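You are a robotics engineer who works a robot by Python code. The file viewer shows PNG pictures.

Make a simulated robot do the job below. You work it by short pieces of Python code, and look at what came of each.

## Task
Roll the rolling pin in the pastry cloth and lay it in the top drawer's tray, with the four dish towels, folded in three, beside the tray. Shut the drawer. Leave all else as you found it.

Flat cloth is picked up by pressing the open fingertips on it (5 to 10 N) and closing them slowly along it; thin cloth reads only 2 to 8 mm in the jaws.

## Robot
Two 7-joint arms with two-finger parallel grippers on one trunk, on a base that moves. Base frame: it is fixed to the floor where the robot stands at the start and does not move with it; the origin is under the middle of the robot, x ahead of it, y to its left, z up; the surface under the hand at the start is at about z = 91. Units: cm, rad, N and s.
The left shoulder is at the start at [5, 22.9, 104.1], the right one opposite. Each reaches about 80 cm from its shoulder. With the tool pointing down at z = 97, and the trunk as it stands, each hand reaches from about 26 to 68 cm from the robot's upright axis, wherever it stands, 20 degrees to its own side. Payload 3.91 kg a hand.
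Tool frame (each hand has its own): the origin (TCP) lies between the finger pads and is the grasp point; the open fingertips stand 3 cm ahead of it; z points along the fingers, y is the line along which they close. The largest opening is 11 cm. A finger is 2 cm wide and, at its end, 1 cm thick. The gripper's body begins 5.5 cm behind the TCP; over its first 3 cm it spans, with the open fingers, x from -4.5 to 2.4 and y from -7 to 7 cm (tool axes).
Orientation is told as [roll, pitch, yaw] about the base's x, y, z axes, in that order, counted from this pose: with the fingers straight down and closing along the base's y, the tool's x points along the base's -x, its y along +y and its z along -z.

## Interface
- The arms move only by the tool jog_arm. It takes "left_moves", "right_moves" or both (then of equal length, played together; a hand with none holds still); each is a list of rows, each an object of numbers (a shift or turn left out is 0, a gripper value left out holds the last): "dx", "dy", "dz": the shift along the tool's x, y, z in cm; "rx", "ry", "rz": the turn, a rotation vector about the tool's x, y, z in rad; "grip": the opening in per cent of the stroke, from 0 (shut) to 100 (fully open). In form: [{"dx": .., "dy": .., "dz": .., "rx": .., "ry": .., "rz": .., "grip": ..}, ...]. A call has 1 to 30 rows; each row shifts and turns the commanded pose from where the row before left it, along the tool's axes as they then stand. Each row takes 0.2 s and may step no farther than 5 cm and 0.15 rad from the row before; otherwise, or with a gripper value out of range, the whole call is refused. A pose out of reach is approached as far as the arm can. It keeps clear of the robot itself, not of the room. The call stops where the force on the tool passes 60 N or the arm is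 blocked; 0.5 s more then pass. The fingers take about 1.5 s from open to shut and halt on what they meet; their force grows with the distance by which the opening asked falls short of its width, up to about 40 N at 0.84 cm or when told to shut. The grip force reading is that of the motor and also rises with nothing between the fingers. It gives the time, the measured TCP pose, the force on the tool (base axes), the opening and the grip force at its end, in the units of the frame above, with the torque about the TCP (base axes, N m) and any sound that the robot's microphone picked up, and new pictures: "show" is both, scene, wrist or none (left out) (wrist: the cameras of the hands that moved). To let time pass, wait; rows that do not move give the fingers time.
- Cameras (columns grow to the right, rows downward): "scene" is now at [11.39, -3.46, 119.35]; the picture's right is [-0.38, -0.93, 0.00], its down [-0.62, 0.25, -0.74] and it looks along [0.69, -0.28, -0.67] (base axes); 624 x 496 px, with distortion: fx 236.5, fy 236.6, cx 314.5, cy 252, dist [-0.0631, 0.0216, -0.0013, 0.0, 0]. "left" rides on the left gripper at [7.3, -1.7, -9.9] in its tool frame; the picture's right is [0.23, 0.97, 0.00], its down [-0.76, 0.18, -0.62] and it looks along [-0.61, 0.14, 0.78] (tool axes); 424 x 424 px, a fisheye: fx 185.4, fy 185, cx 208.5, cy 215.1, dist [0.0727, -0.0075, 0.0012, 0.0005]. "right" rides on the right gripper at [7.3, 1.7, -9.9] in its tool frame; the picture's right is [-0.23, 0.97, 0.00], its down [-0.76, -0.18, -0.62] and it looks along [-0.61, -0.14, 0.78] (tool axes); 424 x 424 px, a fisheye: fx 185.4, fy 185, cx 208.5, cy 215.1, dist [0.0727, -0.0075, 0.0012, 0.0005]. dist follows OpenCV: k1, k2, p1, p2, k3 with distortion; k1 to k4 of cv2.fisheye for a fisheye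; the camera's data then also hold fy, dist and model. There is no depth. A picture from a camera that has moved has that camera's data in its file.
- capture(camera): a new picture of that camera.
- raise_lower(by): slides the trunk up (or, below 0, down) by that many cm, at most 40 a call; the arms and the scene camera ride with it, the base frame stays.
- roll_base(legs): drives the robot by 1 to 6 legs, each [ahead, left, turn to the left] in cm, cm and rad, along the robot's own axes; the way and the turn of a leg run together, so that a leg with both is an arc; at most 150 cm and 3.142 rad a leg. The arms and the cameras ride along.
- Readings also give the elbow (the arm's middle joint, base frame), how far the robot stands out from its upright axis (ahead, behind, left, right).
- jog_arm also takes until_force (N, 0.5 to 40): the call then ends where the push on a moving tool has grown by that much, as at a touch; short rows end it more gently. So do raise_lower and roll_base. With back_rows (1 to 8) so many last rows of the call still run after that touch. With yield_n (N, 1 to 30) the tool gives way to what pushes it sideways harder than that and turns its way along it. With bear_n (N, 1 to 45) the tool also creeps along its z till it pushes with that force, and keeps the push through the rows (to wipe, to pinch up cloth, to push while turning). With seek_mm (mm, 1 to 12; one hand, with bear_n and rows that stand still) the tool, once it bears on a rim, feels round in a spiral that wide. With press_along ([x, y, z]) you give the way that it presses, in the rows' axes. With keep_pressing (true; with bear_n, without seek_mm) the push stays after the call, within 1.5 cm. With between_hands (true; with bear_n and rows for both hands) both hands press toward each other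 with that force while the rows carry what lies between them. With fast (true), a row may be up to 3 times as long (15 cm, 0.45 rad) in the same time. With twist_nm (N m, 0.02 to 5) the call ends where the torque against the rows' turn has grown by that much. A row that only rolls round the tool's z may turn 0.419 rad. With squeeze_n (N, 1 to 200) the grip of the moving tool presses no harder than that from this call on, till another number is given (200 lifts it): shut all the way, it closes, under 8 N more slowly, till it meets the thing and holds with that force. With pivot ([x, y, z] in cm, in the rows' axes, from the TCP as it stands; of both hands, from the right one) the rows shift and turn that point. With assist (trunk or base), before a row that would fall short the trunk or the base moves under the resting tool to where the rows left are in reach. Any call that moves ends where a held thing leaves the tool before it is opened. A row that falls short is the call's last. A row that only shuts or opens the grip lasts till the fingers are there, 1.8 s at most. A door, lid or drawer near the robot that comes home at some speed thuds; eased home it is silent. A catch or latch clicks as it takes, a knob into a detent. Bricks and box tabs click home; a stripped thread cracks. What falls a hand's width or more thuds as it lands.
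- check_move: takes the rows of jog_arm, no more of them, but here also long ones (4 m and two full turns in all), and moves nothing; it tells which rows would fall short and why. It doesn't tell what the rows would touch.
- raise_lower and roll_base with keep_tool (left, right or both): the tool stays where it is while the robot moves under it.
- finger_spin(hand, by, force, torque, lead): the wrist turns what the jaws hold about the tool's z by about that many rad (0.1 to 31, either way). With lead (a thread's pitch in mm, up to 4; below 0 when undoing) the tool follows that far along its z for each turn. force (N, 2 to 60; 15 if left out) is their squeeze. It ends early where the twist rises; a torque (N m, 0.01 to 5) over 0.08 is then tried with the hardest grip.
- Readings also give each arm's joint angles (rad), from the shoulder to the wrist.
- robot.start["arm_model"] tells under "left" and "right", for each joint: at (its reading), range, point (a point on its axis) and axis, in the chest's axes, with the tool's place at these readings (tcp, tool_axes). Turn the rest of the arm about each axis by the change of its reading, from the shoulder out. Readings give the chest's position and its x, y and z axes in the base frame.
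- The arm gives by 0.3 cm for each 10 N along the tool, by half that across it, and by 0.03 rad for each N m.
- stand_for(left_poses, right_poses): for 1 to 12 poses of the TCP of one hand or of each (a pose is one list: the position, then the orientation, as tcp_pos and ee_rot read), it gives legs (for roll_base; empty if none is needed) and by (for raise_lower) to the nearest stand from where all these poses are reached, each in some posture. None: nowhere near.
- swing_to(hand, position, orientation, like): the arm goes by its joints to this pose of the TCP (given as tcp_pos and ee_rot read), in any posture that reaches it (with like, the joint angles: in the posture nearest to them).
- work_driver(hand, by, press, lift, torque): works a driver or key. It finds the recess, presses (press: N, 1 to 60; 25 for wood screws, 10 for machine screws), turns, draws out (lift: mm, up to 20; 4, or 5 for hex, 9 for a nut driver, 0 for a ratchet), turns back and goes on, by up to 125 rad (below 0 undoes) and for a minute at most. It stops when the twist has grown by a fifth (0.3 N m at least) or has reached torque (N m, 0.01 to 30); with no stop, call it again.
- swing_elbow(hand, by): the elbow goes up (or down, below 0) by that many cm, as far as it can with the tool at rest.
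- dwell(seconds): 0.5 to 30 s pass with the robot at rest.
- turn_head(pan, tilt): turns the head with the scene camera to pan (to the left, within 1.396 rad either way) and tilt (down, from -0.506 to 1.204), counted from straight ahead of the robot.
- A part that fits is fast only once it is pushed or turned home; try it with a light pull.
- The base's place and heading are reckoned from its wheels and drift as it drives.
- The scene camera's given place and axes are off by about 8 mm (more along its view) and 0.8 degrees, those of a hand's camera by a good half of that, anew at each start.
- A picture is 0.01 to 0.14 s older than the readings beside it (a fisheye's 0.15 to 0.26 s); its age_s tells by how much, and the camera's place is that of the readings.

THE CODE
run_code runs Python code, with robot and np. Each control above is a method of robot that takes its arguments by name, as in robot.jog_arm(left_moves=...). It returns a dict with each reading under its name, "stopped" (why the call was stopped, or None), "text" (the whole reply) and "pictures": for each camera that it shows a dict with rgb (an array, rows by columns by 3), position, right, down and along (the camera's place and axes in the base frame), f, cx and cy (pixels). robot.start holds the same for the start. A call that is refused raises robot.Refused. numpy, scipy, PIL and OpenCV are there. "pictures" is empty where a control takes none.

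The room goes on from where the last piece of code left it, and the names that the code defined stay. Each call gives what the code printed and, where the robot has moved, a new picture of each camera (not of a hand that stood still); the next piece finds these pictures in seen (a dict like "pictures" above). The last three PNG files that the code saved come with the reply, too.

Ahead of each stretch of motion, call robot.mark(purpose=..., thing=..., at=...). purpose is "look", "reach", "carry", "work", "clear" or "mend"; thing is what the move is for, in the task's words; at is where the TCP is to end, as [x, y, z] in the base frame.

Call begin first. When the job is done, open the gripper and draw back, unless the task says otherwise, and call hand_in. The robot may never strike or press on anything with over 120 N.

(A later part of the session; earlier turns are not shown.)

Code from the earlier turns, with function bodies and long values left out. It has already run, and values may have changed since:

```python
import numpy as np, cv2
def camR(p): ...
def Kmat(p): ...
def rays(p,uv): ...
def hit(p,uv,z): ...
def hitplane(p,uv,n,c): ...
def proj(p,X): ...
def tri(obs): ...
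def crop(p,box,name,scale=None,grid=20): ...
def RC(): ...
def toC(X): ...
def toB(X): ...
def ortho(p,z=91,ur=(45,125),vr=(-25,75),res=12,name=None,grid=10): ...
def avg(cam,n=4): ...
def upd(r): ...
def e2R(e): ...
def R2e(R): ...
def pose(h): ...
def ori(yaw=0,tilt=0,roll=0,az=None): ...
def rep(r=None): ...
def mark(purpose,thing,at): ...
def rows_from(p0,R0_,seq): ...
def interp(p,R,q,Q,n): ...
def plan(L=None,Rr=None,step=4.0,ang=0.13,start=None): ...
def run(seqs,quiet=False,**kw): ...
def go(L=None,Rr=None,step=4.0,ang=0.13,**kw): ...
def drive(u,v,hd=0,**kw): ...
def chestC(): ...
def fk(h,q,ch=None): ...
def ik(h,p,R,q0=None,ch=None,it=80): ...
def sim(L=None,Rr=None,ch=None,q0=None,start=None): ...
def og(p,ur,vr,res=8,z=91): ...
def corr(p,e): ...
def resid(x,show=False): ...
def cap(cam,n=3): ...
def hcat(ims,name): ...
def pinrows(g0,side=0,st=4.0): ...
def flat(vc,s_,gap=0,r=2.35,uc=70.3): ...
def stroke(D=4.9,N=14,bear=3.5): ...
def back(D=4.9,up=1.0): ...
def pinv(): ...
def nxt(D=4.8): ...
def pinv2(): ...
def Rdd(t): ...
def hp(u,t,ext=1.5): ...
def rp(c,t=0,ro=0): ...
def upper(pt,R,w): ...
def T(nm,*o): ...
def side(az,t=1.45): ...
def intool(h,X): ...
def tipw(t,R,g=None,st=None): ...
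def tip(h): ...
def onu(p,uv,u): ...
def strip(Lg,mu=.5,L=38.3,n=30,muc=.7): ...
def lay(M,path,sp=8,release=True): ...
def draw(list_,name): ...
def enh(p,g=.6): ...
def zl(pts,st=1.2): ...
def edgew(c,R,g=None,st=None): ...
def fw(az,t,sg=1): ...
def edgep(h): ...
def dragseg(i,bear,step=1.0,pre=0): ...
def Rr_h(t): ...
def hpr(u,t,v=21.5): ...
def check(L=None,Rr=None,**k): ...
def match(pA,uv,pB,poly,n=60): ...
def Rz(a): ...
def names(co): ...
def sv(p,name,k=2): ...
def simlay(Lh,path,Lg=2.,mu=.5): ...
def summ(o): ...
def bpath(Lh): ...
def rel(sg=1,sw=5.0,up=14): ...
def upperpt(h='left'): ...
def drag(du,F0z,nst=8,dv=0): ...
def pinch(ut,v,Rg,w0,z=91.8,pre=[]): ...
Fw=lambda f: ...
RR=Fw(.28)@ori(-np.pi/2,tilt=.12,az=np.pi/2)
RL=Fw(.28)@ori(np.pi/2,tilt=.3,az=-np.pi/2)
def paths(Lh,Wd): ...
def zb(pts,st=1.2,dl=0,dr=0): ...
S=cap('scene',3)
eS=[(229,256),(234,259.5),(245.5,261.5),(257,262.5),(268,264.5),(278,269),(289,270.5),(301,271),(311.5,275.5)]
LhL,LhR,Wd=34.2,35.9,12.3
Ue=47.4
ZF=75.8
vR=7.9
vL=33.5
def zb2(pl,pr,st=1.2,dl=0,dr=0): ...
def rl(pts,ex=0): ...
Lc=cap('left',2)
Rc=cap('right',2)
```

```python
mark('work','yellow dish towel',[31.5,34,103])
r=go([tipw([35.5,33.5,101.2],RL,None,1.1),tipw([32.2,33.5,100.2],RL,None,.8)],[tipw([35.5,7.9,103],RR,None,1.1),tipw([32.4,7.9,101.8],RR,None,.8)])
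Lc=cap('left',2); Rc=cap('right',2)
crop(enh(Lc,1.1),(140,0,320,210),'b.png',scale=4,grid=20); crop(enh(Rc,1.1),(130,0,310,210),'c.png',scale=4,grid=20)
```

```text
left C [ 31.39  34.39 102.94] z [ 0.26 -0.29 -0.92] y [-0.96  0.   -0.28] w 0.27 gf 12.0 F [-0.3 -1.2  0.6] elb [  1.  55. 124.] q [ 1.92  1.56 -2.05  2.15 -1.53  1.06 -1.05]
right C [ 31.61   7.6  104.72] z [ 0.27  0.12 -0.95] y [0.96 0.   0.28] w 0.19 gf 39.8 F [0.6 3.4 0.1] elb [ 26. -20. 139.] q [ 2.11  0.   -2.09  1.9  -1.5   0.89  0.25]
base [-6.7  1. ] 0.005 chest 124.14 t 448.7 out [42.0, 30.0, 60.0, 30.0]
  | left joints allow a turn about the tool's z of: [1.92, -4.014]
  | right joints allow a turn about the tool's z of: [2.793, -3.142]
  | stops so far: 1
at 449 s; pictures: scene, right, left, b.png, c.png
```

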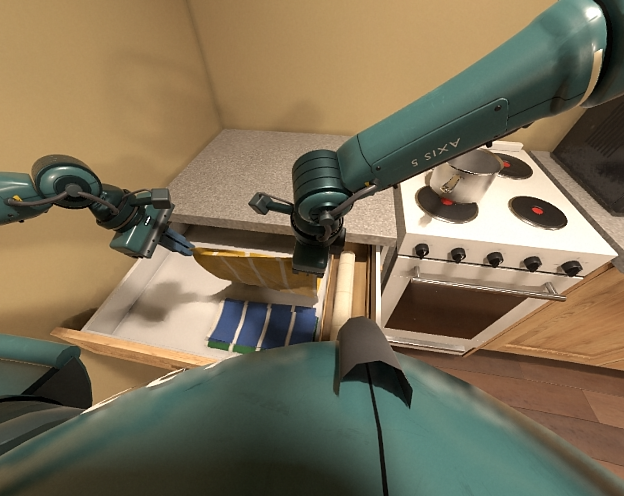

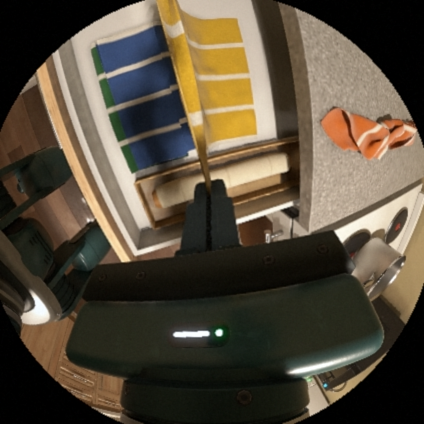

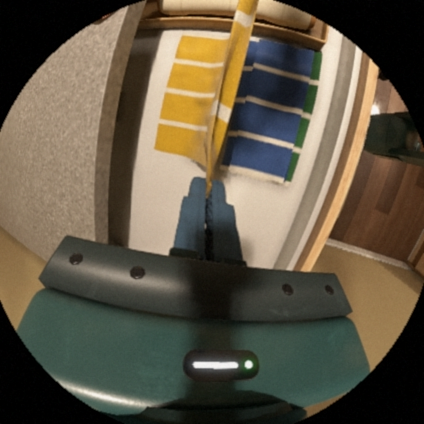

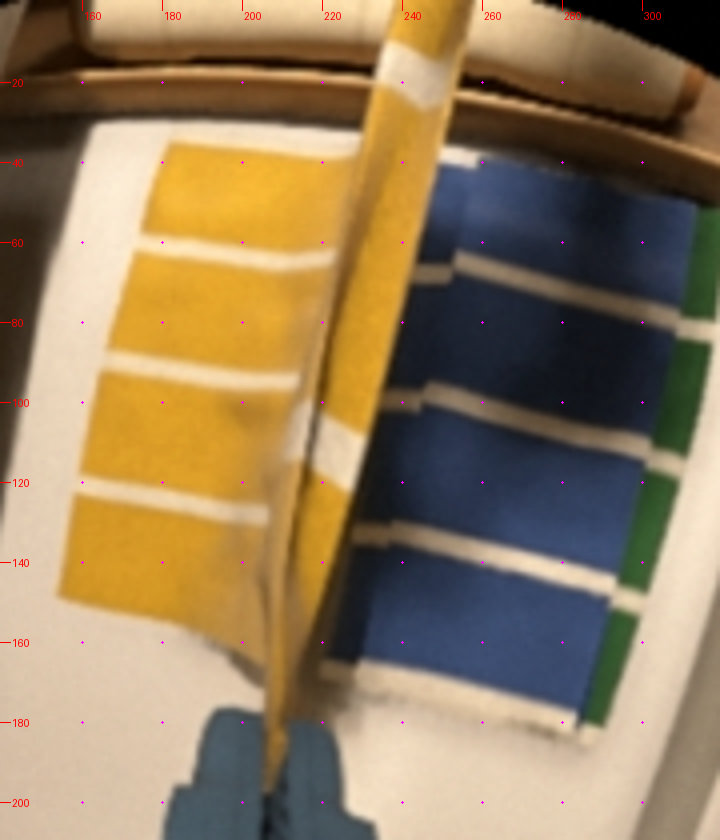

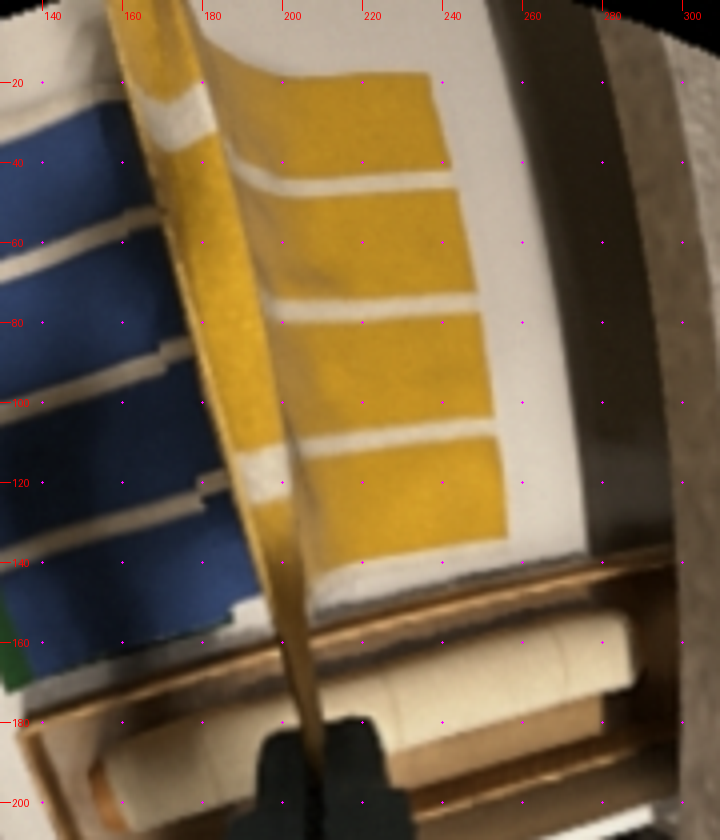

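```python
eL_=T('L',(Lc,(154,148.5)),(Rc,(237,17.5))); eR_=T('R',(Lc,(181.5,34)),(Rc,(256.5,135))); T('M',(Lc,(165,89)),(Rc,(249,75)))
print(toC(hit(Lc,(154,148.5),76)).round(1),toC(hit(Rc,(237,17.5),76)).round(1),toC(hit(Lc,(181.5,34),76)).round(1),toC(hit(Rc,(256.5,135),76)).round(1))
sL=[(165,89),(190,93),(205,95),(214,94)]; 
for uv in [(235,76),(220,77),(208,77.5),(200,77),(196,75)]:
    b=match(Rc,uv,Lc,sL); print(uv,round(b[0],2),b[1].round(1),b[2].round(0))
for Lh in (35,36.5,38):
  for mu in (.5,.9):
    o=simlay(Lh,[(-2.7,Lh+.3),(-2.7,Lh+.2),(1,Lh-1.6),(4.8,Lh-4.2),(8,29),(12,26.3),(15.1,25.2)],2.,mu); P=np.array(o[-1]); print(Lh,mu,(47.4-P[-1,0]).round(1),[(round(47.4-x,1),round(z+75.8,1)) for x,z in P[16:26:2]])
```

```text
L [50.  33.4 76.8] [0.48 0.48] dist to tip 42.4
R [49.3  7.  76.9] [0.31 0.31] dist to tip 49.8
M [49.9 20.2 76.9] [0.33 0.33] dist to tip 44.3
[[50.  33.4 76. ]] [[51.  33.9 76. ]] [[49.4  6.5 76. ]] [[50.1  6.8 76. ]]
(235, 76) 0.02 [47.1 20.4 76.8] [176.  91.]
(220, 77) 0.0 [43.8 20.6 77. ] [190.  93.]
(208, 77.5) 0.02 [41.1 20.8 77.6] [202.  95.]
(200, 77) 0.0 [39.3 20.9 79. ] [209.  95.]
(196, 75) 0.01 [38.3 21.2 80.5] [213.  94.]
35 0.5 48.0 [(np.float64(35.5), np.float64(82.6)), (np.float64(36.2), np.float64(80.4)), (np.float64(37.2), np.float64(78.3)), (np.float64(38.8), np.float64(76.6)), (np.float64(41.0), np.float64(75.9))]
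35 0.9 49.1 [(np.float64(36.3), np.float64(82.8)), (np.float64(37.2), np.float64(80.6)), (np.float64(38.4), np.float64(78.6)), (np.float64(39.9), np.float64(76.9)), (np.float64(42.1), np.float64(76.0))]
36.5 0.5 48.5 [(np.float64(34.7), np.float64(81.7)), (np.float64(35.5), np.float64(79.4)), (np.float64(36.8), np.float64(77.3)), (np.float64(38.8), np.float64(76.1)), (np.float64(41.2), np.float64(75.9))]
36.5 0.9 49.1 [(np.float64(35.3), np.float64(81.8)), (np.float64(36.1), np.float64(79.5)), (np.float64(37.4), np.float64(77.4)), (np.float64(39.4), np.float64(76.1)), (np.float64(41.8), np.float64(75.9))]
38 0.5 49.8 [(np.float64(35.0), np.float64(80.9)), (np.float64(35.7), np.float64(78.5)), (np.float64(37.3), np.float64(76.5)), (np.float64(39.7), np.float64(75.9)), (np.float64(42.2), np.float64(75.9))]
38 0.9 49.9 [(np.float64(35.1), np.float64(80.9)), (np.float64(35.8), np.float64(78.5)), (np.float64(37.4), np.float64(76.5)), (np.float64(39.8), np.float64(75.9)), (np.float64(42.3), np.float64(75.9))]
at 449 s; pictures: none, as the robot has not moved
```

```python
r=go([tipw([29.7,33.5,100.2],RL,None,.7)],[tipw([30.2,7.9,101.8],RR,None,.7)])
Lc=cap('left',2); Rc=cap('right',2)
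crop(enh(Lc,1.1),(130,0,310,210),'b.png',scale=4,grid=20); crop(enh(Rc,1.1),(130,0,310,210),'c.png',scale=4,grid=20)
```

```text
left C [ 28.89  34.38 102.91] z [ 0.26 -0.3  -0.92] y [-0.96  0.   -0.28] w 0.27 gf 12.1 F [ 0.1 -1.6  0.6] elb [ -2.  55. 123.] q [ 1.91  1.64 -2.03  2.24 -1.56  1.09 -1.05]
right C [ 29.32   7.54 104.66] z [ 0.28  0.12 -0.95] y [ 0.96 -0.    0.28] w 0.19 gf 40.1 F [0.5 3.6 0.3] elb [ 25. -19. 140.] q [ 2.13 -0.01 -2.08  1.97 -1.53  0.89  0.35]
base [-6.7  1. ] 0.005 chest 124.14 t 450.5 out [40.0, 30.0, 60.0, 30.0]
  | left joints allow a turn about the tool's z of: [1.92, -4.014]
  | right joints allow a turn about the tool's z of: [2.618, -3.316]
  | stops so far: 1
at 451 s; pictures: scene, right, left, b.png, c.png
```

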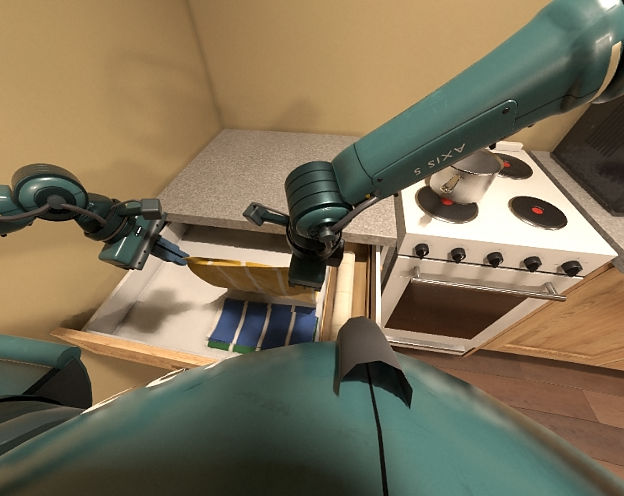

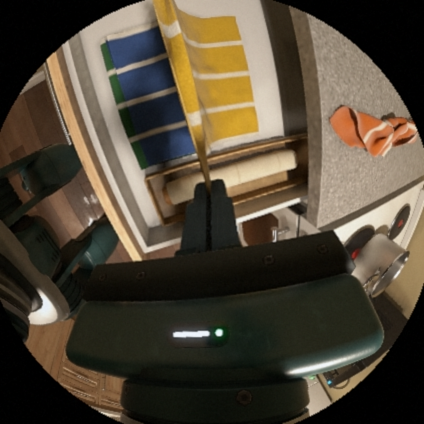

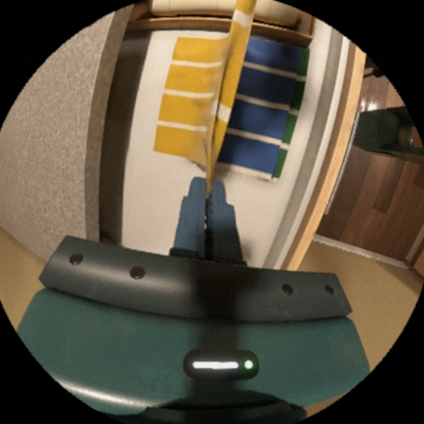

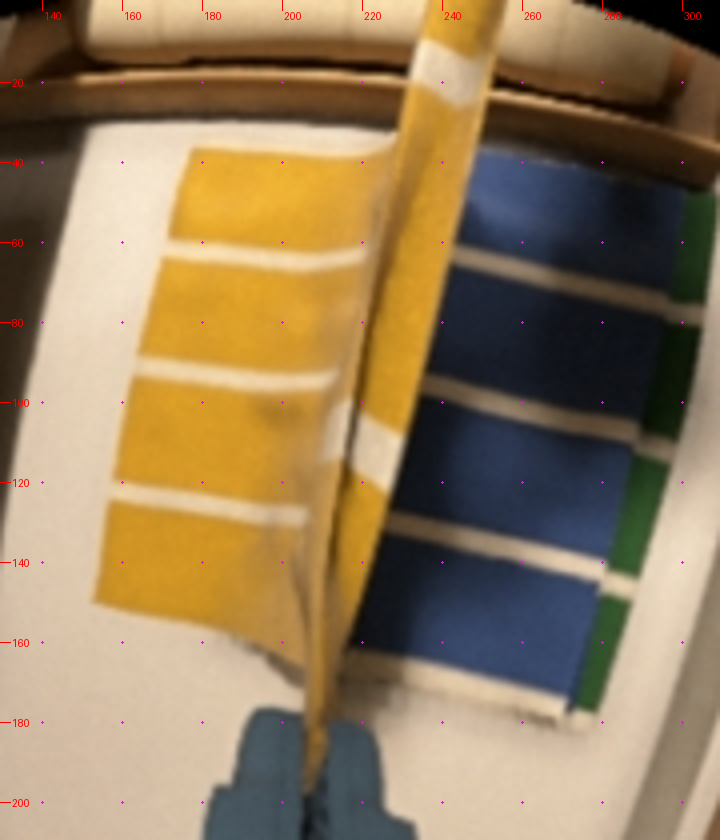

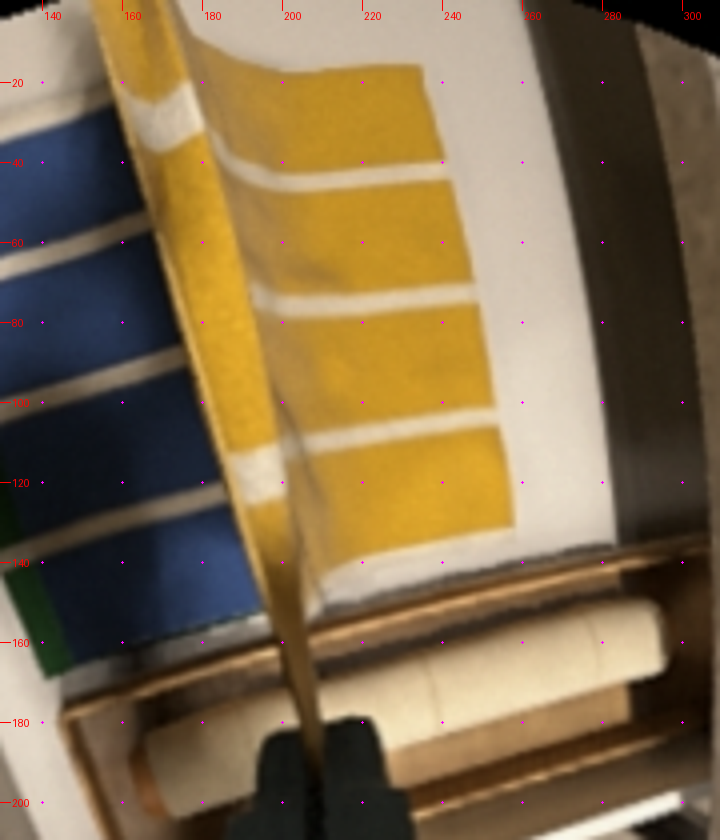

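```python
eL_=T('L',(Lc,(153,149.5)),(Rc,(235,15.5))); eR_=T('R',(Lc,(177.5,35)),(Rc,(258,132.5)))
Ue=47.8; ZF=75.8; Wd=12.2
def p2(Lh,Wd):
    q=Lh-2*Wd
    return [(Wd+1.5,Lh-Wd+1.2),(Wd-4.3,Lh-Wd-1.6),(-2.2,q-.3),(2,q-2.1),(q-3.5,4),(q-2.5,2)]
La,Ra=zb2(p2(34.4,Wd),p2(35.9,Wd),1.2); r=check(La,Ra)
if 'every row' in r['text']:
    mark('work','yellow dish towel',La[-1][0])
    r=go(La,Ra)
    S=cap('scene',2); Lc=cap('left',2); Rc=cap('right',2)
    crop(enh(S,.9),(190,230,350,350),'a.png',scale=6,grid=10)
```

```text
L [47.6 33.6 77.1] [0.49 0.49] dist to tip 42.0
R [47.6  7.3 77.1] [0.32 0.32] dist to tip 49.4
every row is in reach
left C [39.43 34.42 80.69] z [ 0.27 -0.3  -0.92] y [-0.96 -0.01 -0.28] w 0.27 gf 12.0 F [-0.8 -1.1  0.3] elb [ 15.  50. 119.] q [ 1.35  1.02 -2.14  1.52 -1.41  0.42 -1.27]
right C [37.77  7.56 80.64] z [ 0.28  0.12 -0.95] y [ 0.96 -0.    0.28] w 0.19 gf 40.3 F [0.6 3.3 0.7] elb [ 29. -19. 117.] q [ 1.37 -0.04 -2.19  1.35 -2.03  0.82  0.15]
base [-6.7  1. ] 0.005 chest 124.04 t 459.0 out [50.0, 30.0, 55.0, 30.0]
  | left joints allow a turn about the tool's z of: [1.745, -4.538]
  | right joints allow a turn about the tool's z of: [3.491, -3.316]
  | stops so far: 1
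at 459 s; pictures: scene, right, left, a.png
```

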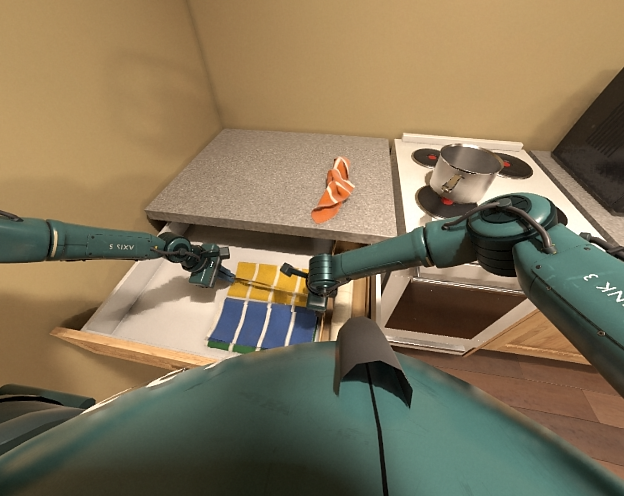

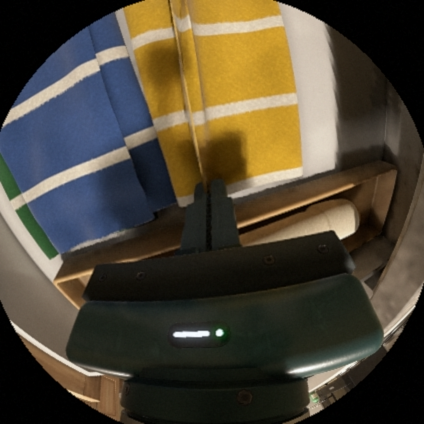

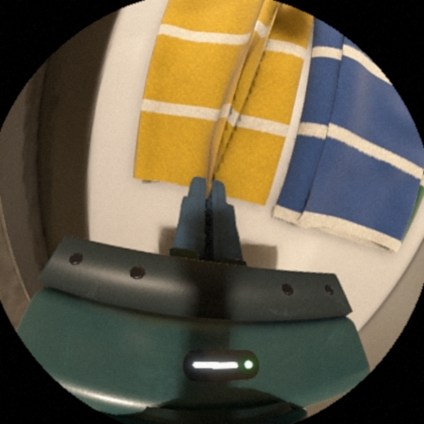

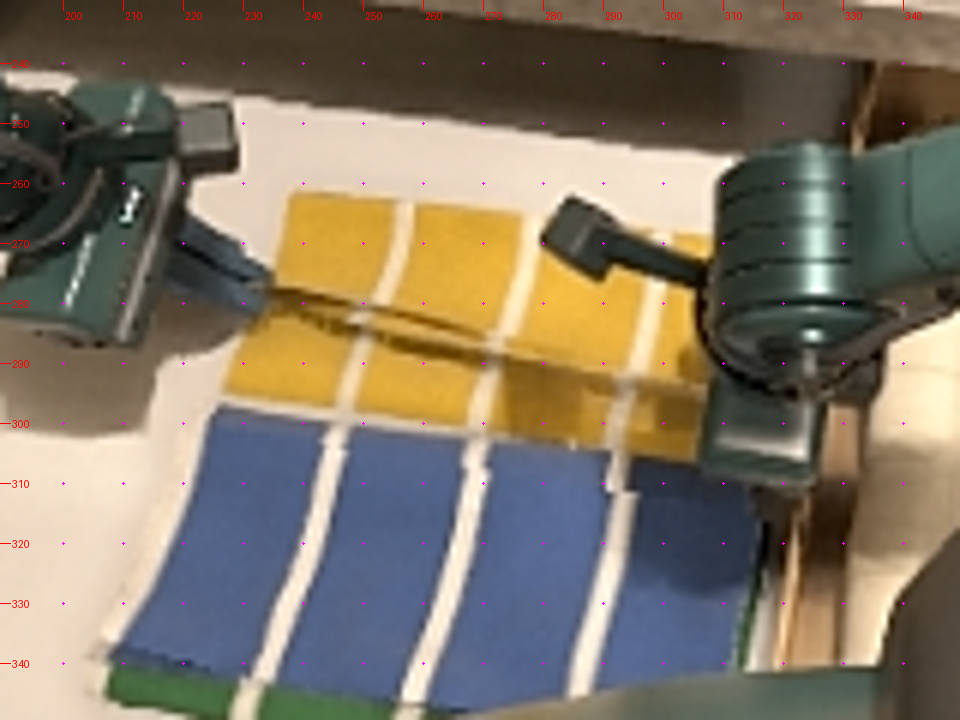

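```python
def rel2(sw=4.3,up=20,h=1.2):
    tl_,tr_=tip('left'),tip('right'); Ra_,Rb_=pose('left')[1],pose('right')[1]
    offs=[([-1.3,0,.3],26,.45),([-sw,0,h],None,.7),([-sw-.2,0,4.5],None,2),([-sw+2,0,up],None,4)]
    return go([tipw(tl_+o,Ra_,g,s_) for o,g,s_ in offs],[tipw(tr_+o,Rb_,g,s_) for o,g,s_ in offs])
mark('clear','yellow dish towel',pose('left')[0]+[-2.3,0,20])
r=rel2()
S=cap('scene',3); Lc=cap('left',2); Rc=cap('right',3)
crop(enh(Lc,.9),(130,0,330,220),'a.png',scale=4.5,grid=20); crop(enh(Rc,.9),(100,0,424,220),'b.png',scale=3.5,grid=20)
```

```text
left C [ 37.15  34.5  100.74] z [ 0.27 -0.29 -0.92] y [-0.96 -0.   -0.28] w 2.89 gf 0.0 F [-0.3  2.5  0. ] elb [  6.  54. 124.] q [ 1.71  1.37 -1.93  1.94 -1.5   0.96 -1.09]
right C [ 35.52   7.48 100.63] z [ 0.27  0.12 -0.96] y [ 0.96 -0.    0.27] w 2.89 gf 0.0 F [ 0.1 -0.5  0.5] elb [ 29. -23. 130.] q [ 1.77  0.1  -1.94  1.76 -1.74  1.1   0.15]
base [-6.7  1. ] 0.005 chest 124.1 t 462.4 out [48.0, 30.0, 59.0, 30.0]
  | left joints allow a turn about the tool's z of: [1.92, -4.014]
  | right joints allow a turn about the tool's z of: [3.491, -3.142]
  | stops so far: 1
at 462 s; pictures: scene, right, left, a.png, b.png
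```

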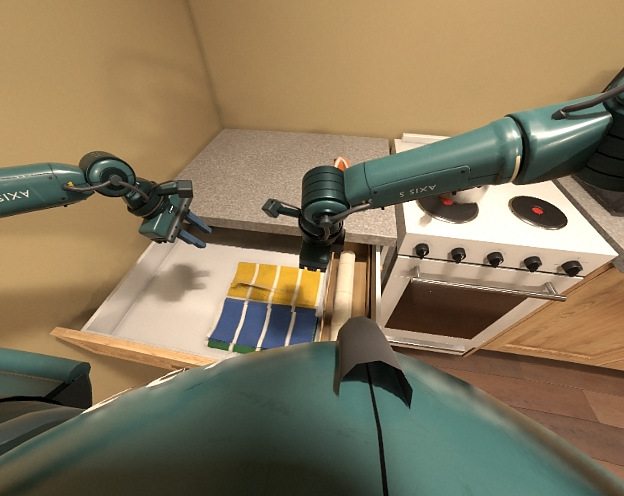

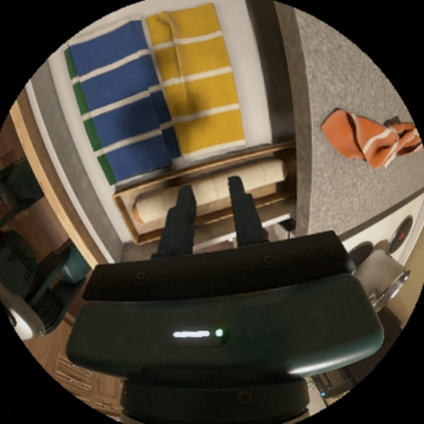

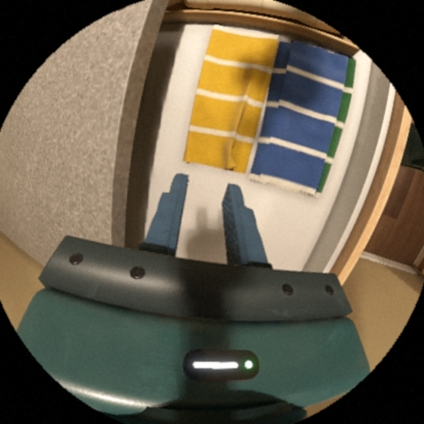

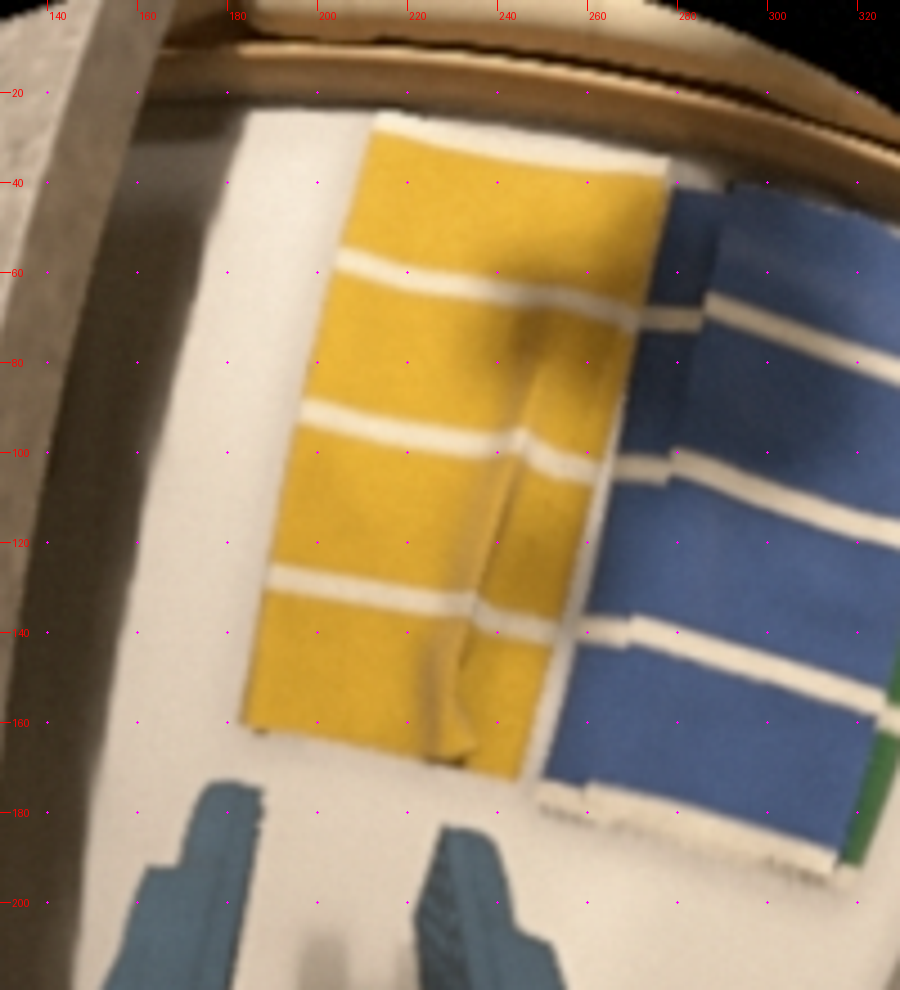

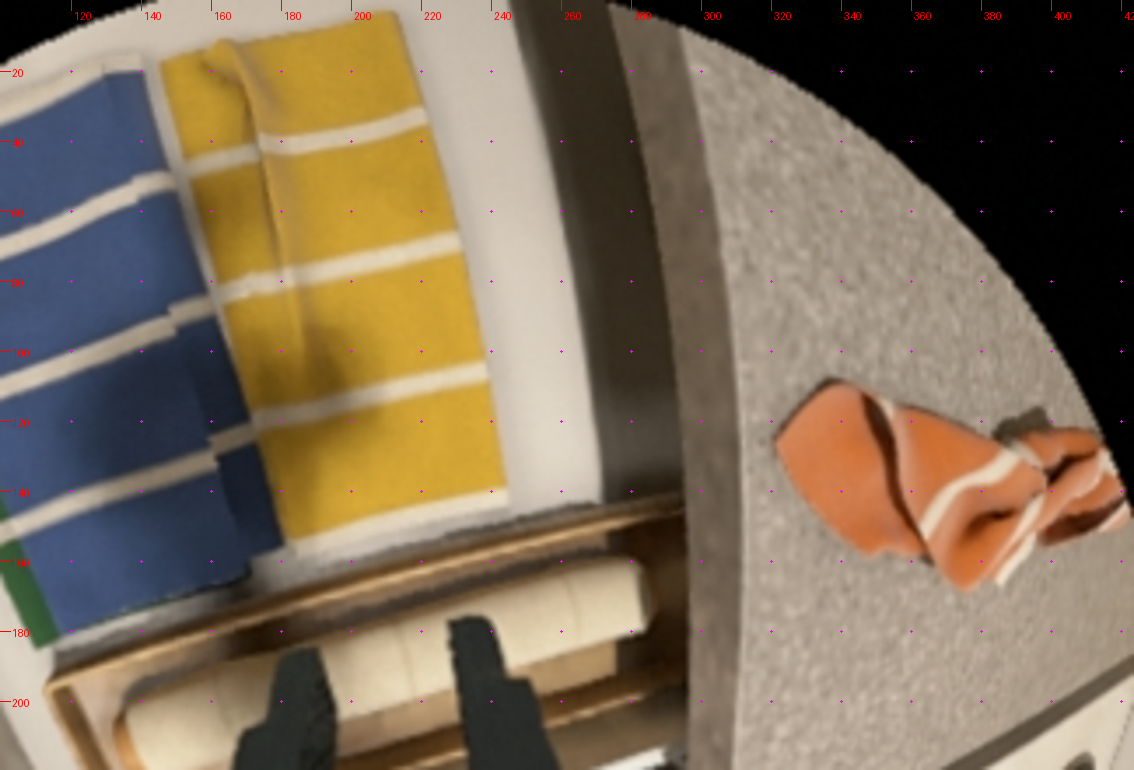

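```python
S=cap('scene',6); Lc=cap('left',6); Rc=cap('right',6)
crop(enh(S,1.4),(215,250,325,315),'a.png',scale=10,grid=10); crop(enh(Lc,1.6),(205,70,285,185),'b.png',scale=9,grid=10); crop(enh(Rc,1.6),(135,0,205,110),'c.png',scale=9,grid=10)
for nm,uv in [('tip',(321,125.5)),('short',(336,109)),('long',(330,143)),('long',(347,157)),('fold',(347,113)),('fold',(353,135)),('edge',(310,90)),('edge',(312,130)),('edge',(311,190))]:
    print('R orange',nm,toC(hit(Rc,uv,91.2)).round(1))
for a_,b_ in [((183,160),(212.5,3)),((245,172.5),(145.5,16.5)),((213,25),(245,143)),((278,34.5),(182,157)),((234,166),(157,14)),((246,97),(184,78))]: T('y',(Lc,a_),(Rc,b_))
```

```text
R orange tip [[54.9  9.9 91.2]]
R orange short [[58.3 12.  91.2]]
R orange long [[56.8  7.  91.2]]
R orange long [[61.3  3.9 91.2]]
R orange fold [[61.  11.2 91.2]]
R orange fold [[62.7  7.5 91.2]]
R orange edge [[53.3 14.9 91.2]]
R orange edge [[53.1  9.4 91.2]]
R orange edge [[52.8  0.1 91.2]]
y [47.8 34.3 77.3] [0.38 0.38] dist to tip 41.8
y [35.8 33.7 77.2] [0.49 0.49] dist to tip 42.8
y [47.8  6.8 78.3] [0.29 0.29] dist to tip 48.6
y [35.6  7.5 79.1] [0.12 0.12] dist to tip 48.3
y [37.8 33.  78.3] [0.3 0.3] dist to tip 41.3
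y [39.  20.6 78.6] [0.62 0.62] dist to tip 42.7
at 462 s; pictures: a.png, b.png, c.png
```

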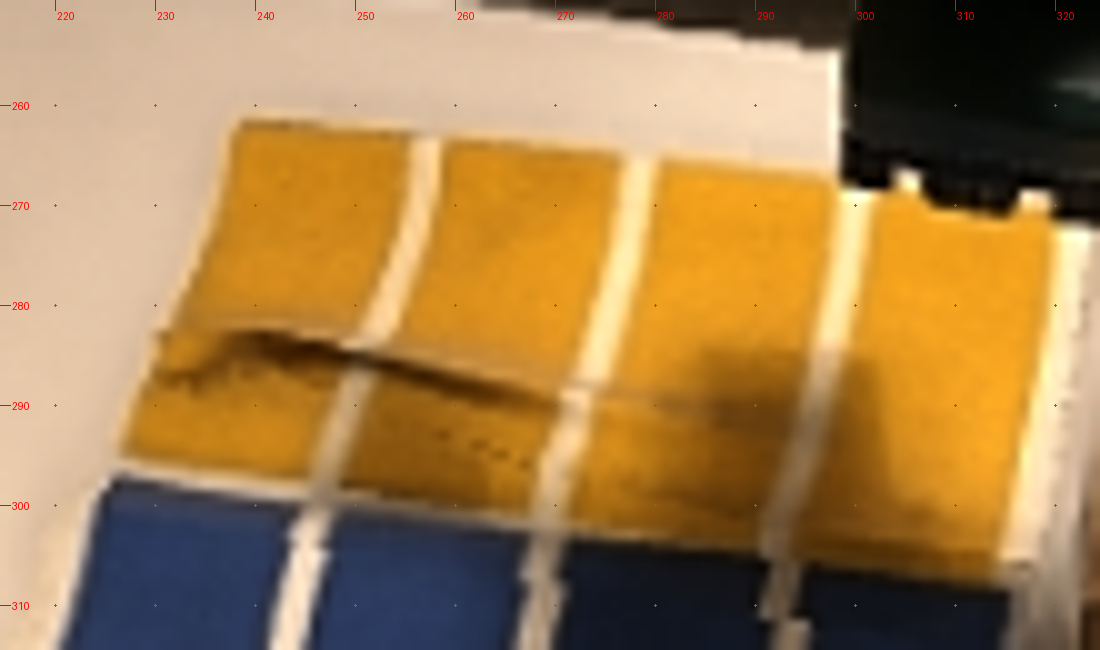

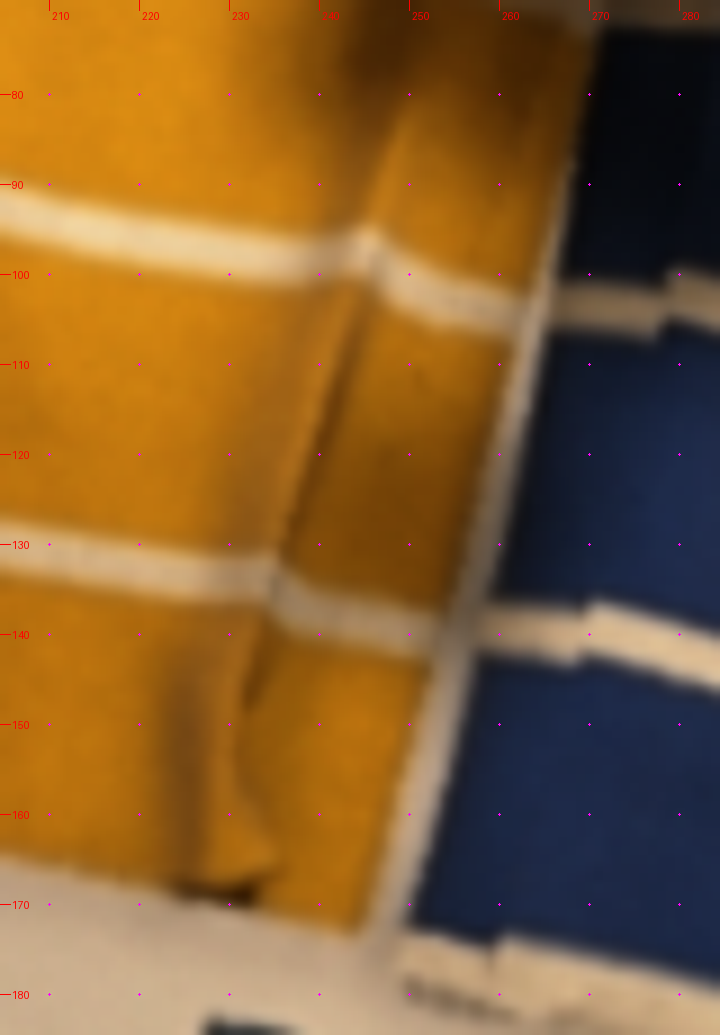

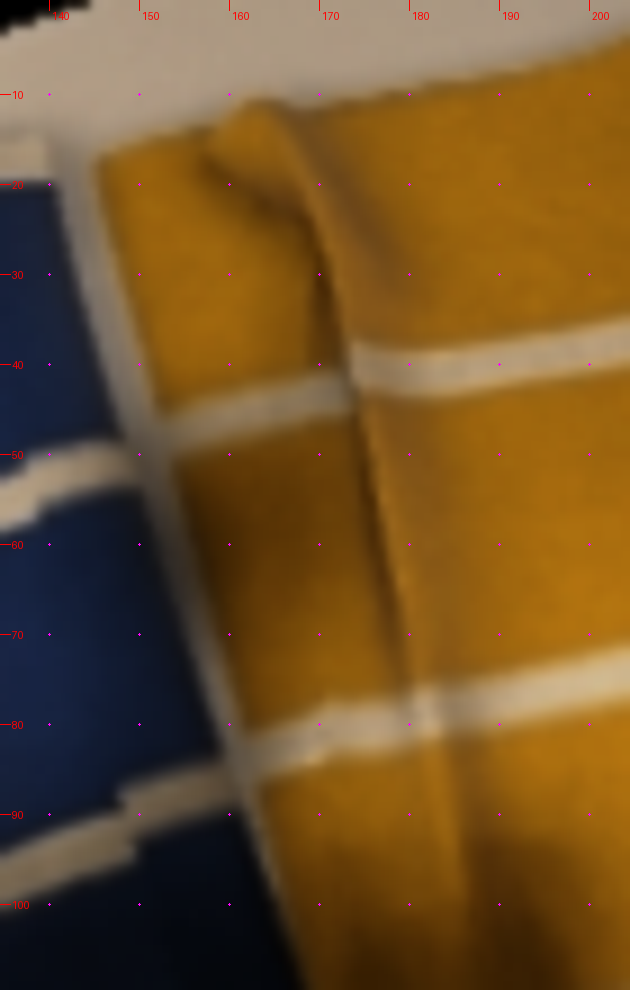

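```python
Rg=ori(np.pi/2-.3,tilt=.8,az=-.3); wg=8.25
pt=np.array([57.5,8.9,92.2])
Lw=[(upper([47,22,102],ori(np.pi/2-.15,tilt=.6,az=-.5),wg),ori(np.pi/2-.15,tilt=.6,az=-.5),75),(upper([54.5,10,99.5],Rg,wg),Rg,75),(upper([57.1,9,95],Rg,wg),Rg,75,2),(upper(pt,Rg,wg),Rg,75,1.2)]
Rwait=([40,-13,108],side(1.55,1.25),44)
Rw=[([38,-8,105],side(1.55,.7),44),Rwait,Rwait,Rwait]
sim(Lw,Rw); r=check(Lw,Rw)
for w_ in Lw: print('cam',(w_[0]+w_[1]@[9,-1.7,-10.5]).round(0))
```

```text
l [ 42.  23. 102.] err 0.0 0.00 q [ 1.7   1.09 -1.93  2.06 -1.99  0.8  -0.59] elb [ 14.  51. 125.] wr [ 33.  28. 118.] maxv 53
l [50. 11. 99.] err 0.0 0.00 q [ 1.53  0.63 -1.91  1.8  -2.53  0.85 -0.23] elb [ 24.  41. 122.] wr [ 37.  16. 112.] maxv 46
l [52. 10. 94.] err 0.0 0.00 q [ 1.43  0.53 -1.92  1.61 -2.59  0.76 -0.22] elb [ 26.  38. 120.] wr [ 39.  15. 107.] maxv 38
l [53. 10. 91.] err 0.0 0.00 q [ 1.37  0.5  -1.92  1.54 -2.64  0.72 -0.19] elb [ 26.  37. 118.] wr [ 40.  14. 105.] maxv 37
r [ 38.  -8. 105.] err 0.0 0.00 q [ 1.59  0.88 -1.75  1.88 -1.14  0.85 -0.75] elb [ 20. -44. 124.] wr [ 38. -20. 120.] maxv -36
r [ 40. -13. 108.] err 0.0 0.00 q [ 1.21  1.05 -1.42  1.71 -0.5   0.89 -1.48] elb [ 15. -48. 118.] wr [ 40. -31. 114.] maxv -47
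r [ 40. -13. 108.] err 0.0 0.00 q [ 1.21  1.05 -1.42  1.71 -0.5   0.89 -1.48] elb [ 15. -48. 118.] wr [ 40. -31. 114.] maxv -48
r [ 40. -13. 108.] err 0.0 0.00 q [ 1.21  1.05 -1.42  1.71 -0.5   0.89 -1.48] elb [ 15. -48. 118.] wr [ 40. -31. 114.] maxv -48
every row is in reach
cam [ 36.  17. 114.]
cam [ 41.   5. 107.]
cam [ 44.   4. 103.]
cam [ 44.   4. 100.]
at 462 s; pictures: scene
```

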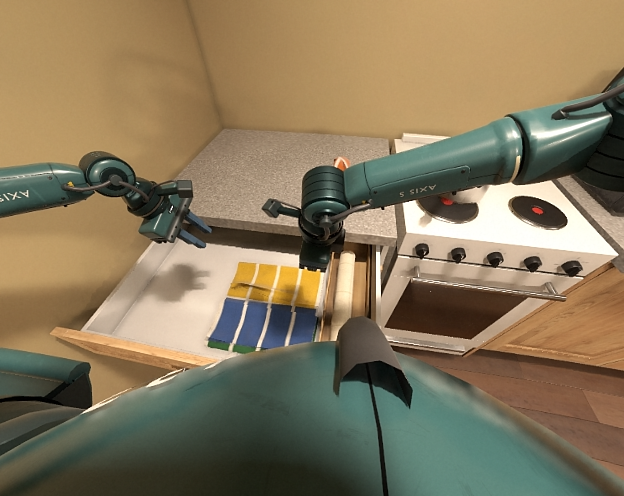

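```python
mark('reach','orange dish towel corner',Lw[-1][0])
r=go(Lw,Rw,ang=.12)
Lc=cap('left',3); Rc=cap('right',3)
crop(enh(Lc,.8),(90,90,290,270),'a.png',scale=5,grid=20); crop(enh(Rc,.8),(200,40,360,170),'b.png',scale=6,grid=20)
print(upperpt(),proj(Lc,toB(upperpt())))
```

```text
left C [52.74 10.31 91.21] z [ 0.68 -0.21 -0.7 ] y [-0.67  0.21 -0.71] w 8.21 gf 0.1 F [-0.   3.7  2.8] elb [ 26.  37. 118.] q [ 1.36  0.5  -1.9   1.53 -2.64  0.73 -0.22]
right C [ 40.   -12.95 107.98] z [ 0.02  0.95 -0.32] y [ 1.   -0.02 -0.  ] w 4.9 gf 0.0 F [ 0.2 -0.4  0.6] elb [ 15. -48. 118.] q [ 1.19  1.05 -1.39  1.7  -0.52  0.89 -1.47]
base [-6.7  1. ] 0.005 chest 124.14 t 466.3 out [65.0, 30.0, 43.0, 55.0]
  | left joints allow a turn about the tool's z of: [3.491, -4.189]
  | right joints allow a turn about the tool's z of: [5.061, -1.745]
  | stops so far: 1
[57.53504267  8.83915477 92.04456998] [[153.998736   174.60582923]]
at 466 s; pictures: scene, right, left, a.png, b.png
```

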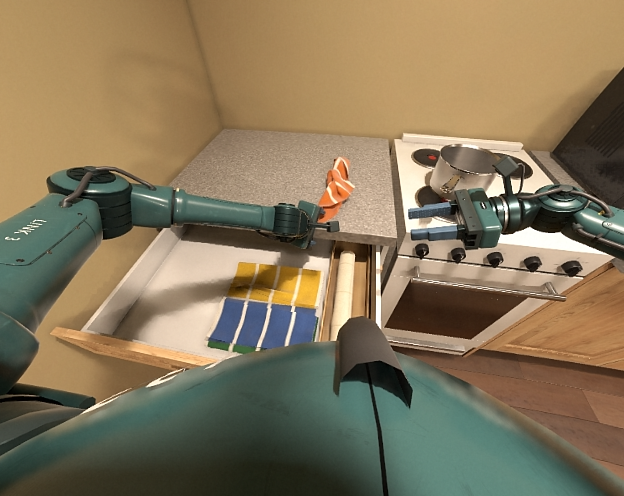

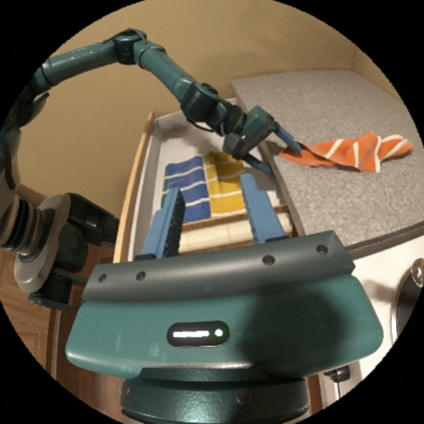

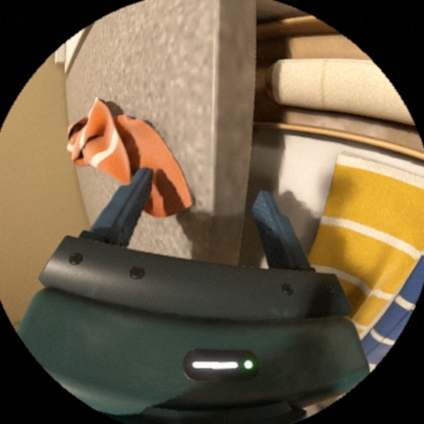

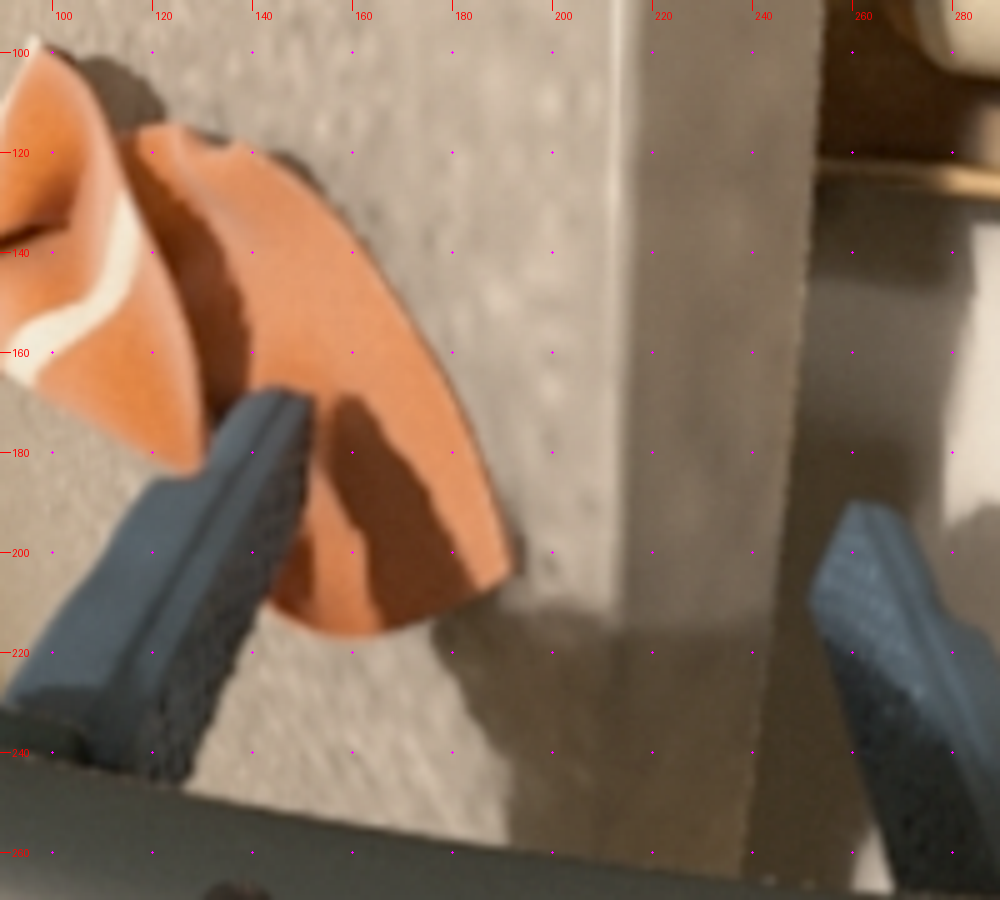

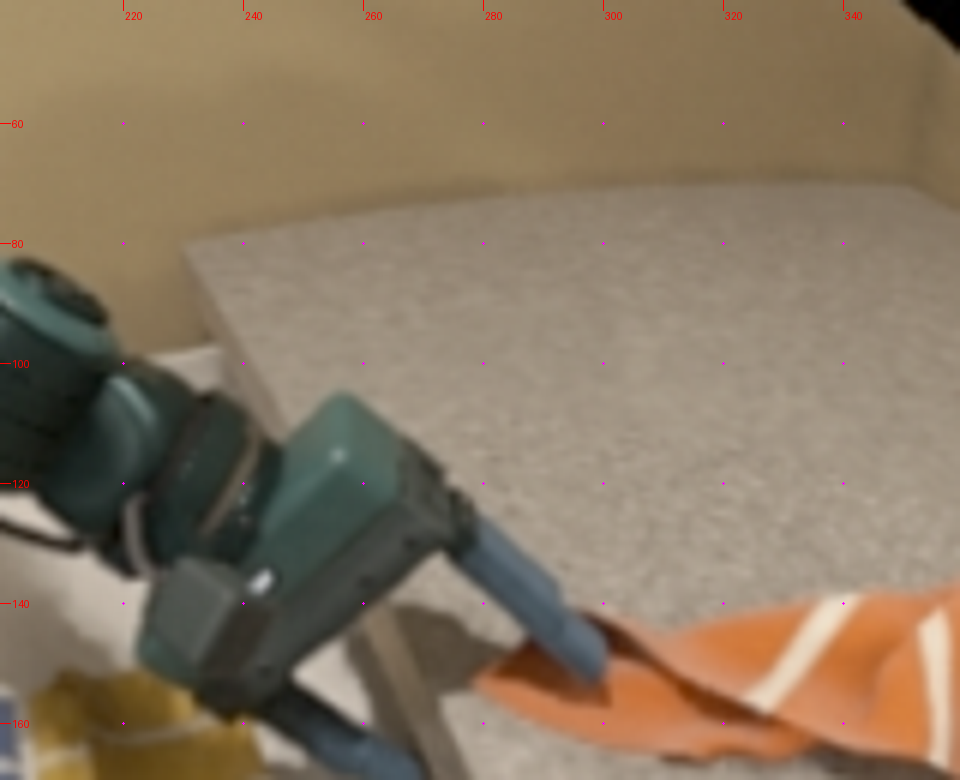

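```python
for nm,uv in [('tip',(193,204)),('long',(178,160)),('short',(165,217)),('edge',(214,120)),('edge',(213.5,200))]: print(nm,toC(hit(Lc,uv,91.15)).round(2))
mark('work','orange dish towel corner',pose('left')[0]+[-4.7,0,-.8])
r=drag(52.75-upperpt()[0],2.8,nst=7)
Lc=cap('left',2); Rc=cap('right',2)
crop(enh(Lc,.8),(90,100,290,270),'a.png',scale=5,grid=20); crop(enh(Rc,.8),(220,90,340,190),'b.png',scale=7,grid=20)
```

```text
tip [[54.03 10.5  91.15]]
long [[55.56  7.61 91.15]]
short [[57.94 12.98 91.15]]
edge [[52.22  4.97 91.15]]
edge [[52.11  9.64 91.15]]
left C [48.09 10.29 90.38] z [ 0.69 -0.21 -0.69] y [-0.66  0.2  -0.72] w 8.28 gf 2.1 F [1.9 3.2 8.2] elb [ 24.  39. 116.] q [ 1.29  0.57 -1.88  1.71 -2.8   0.84 -0.12]
right C [ 39.97 -12.95 107.99] z [ 0.02  0.95 -0.32] y [ 1.   -0.02 -0.  ] w 4.9 gf 0.0 F [ 0.2 -0.4  0.5] elb [ 15. -48. 118.] q [ 1.19  1.05 -1.39  1.7  -0.52  0.89 -1.47]
base [-6.7  1. ] 0.005 chest 124.11 t 469.9 out [60.0, 30.0, 45.0, 55.0]
  | left joints allow a turn about the tool's z of: [3.491, -3.84]
  | stops so far: 1
upper [52.9   8.82 91.31]
at 470 s; pictures: scene, left, a.png, b.png
```

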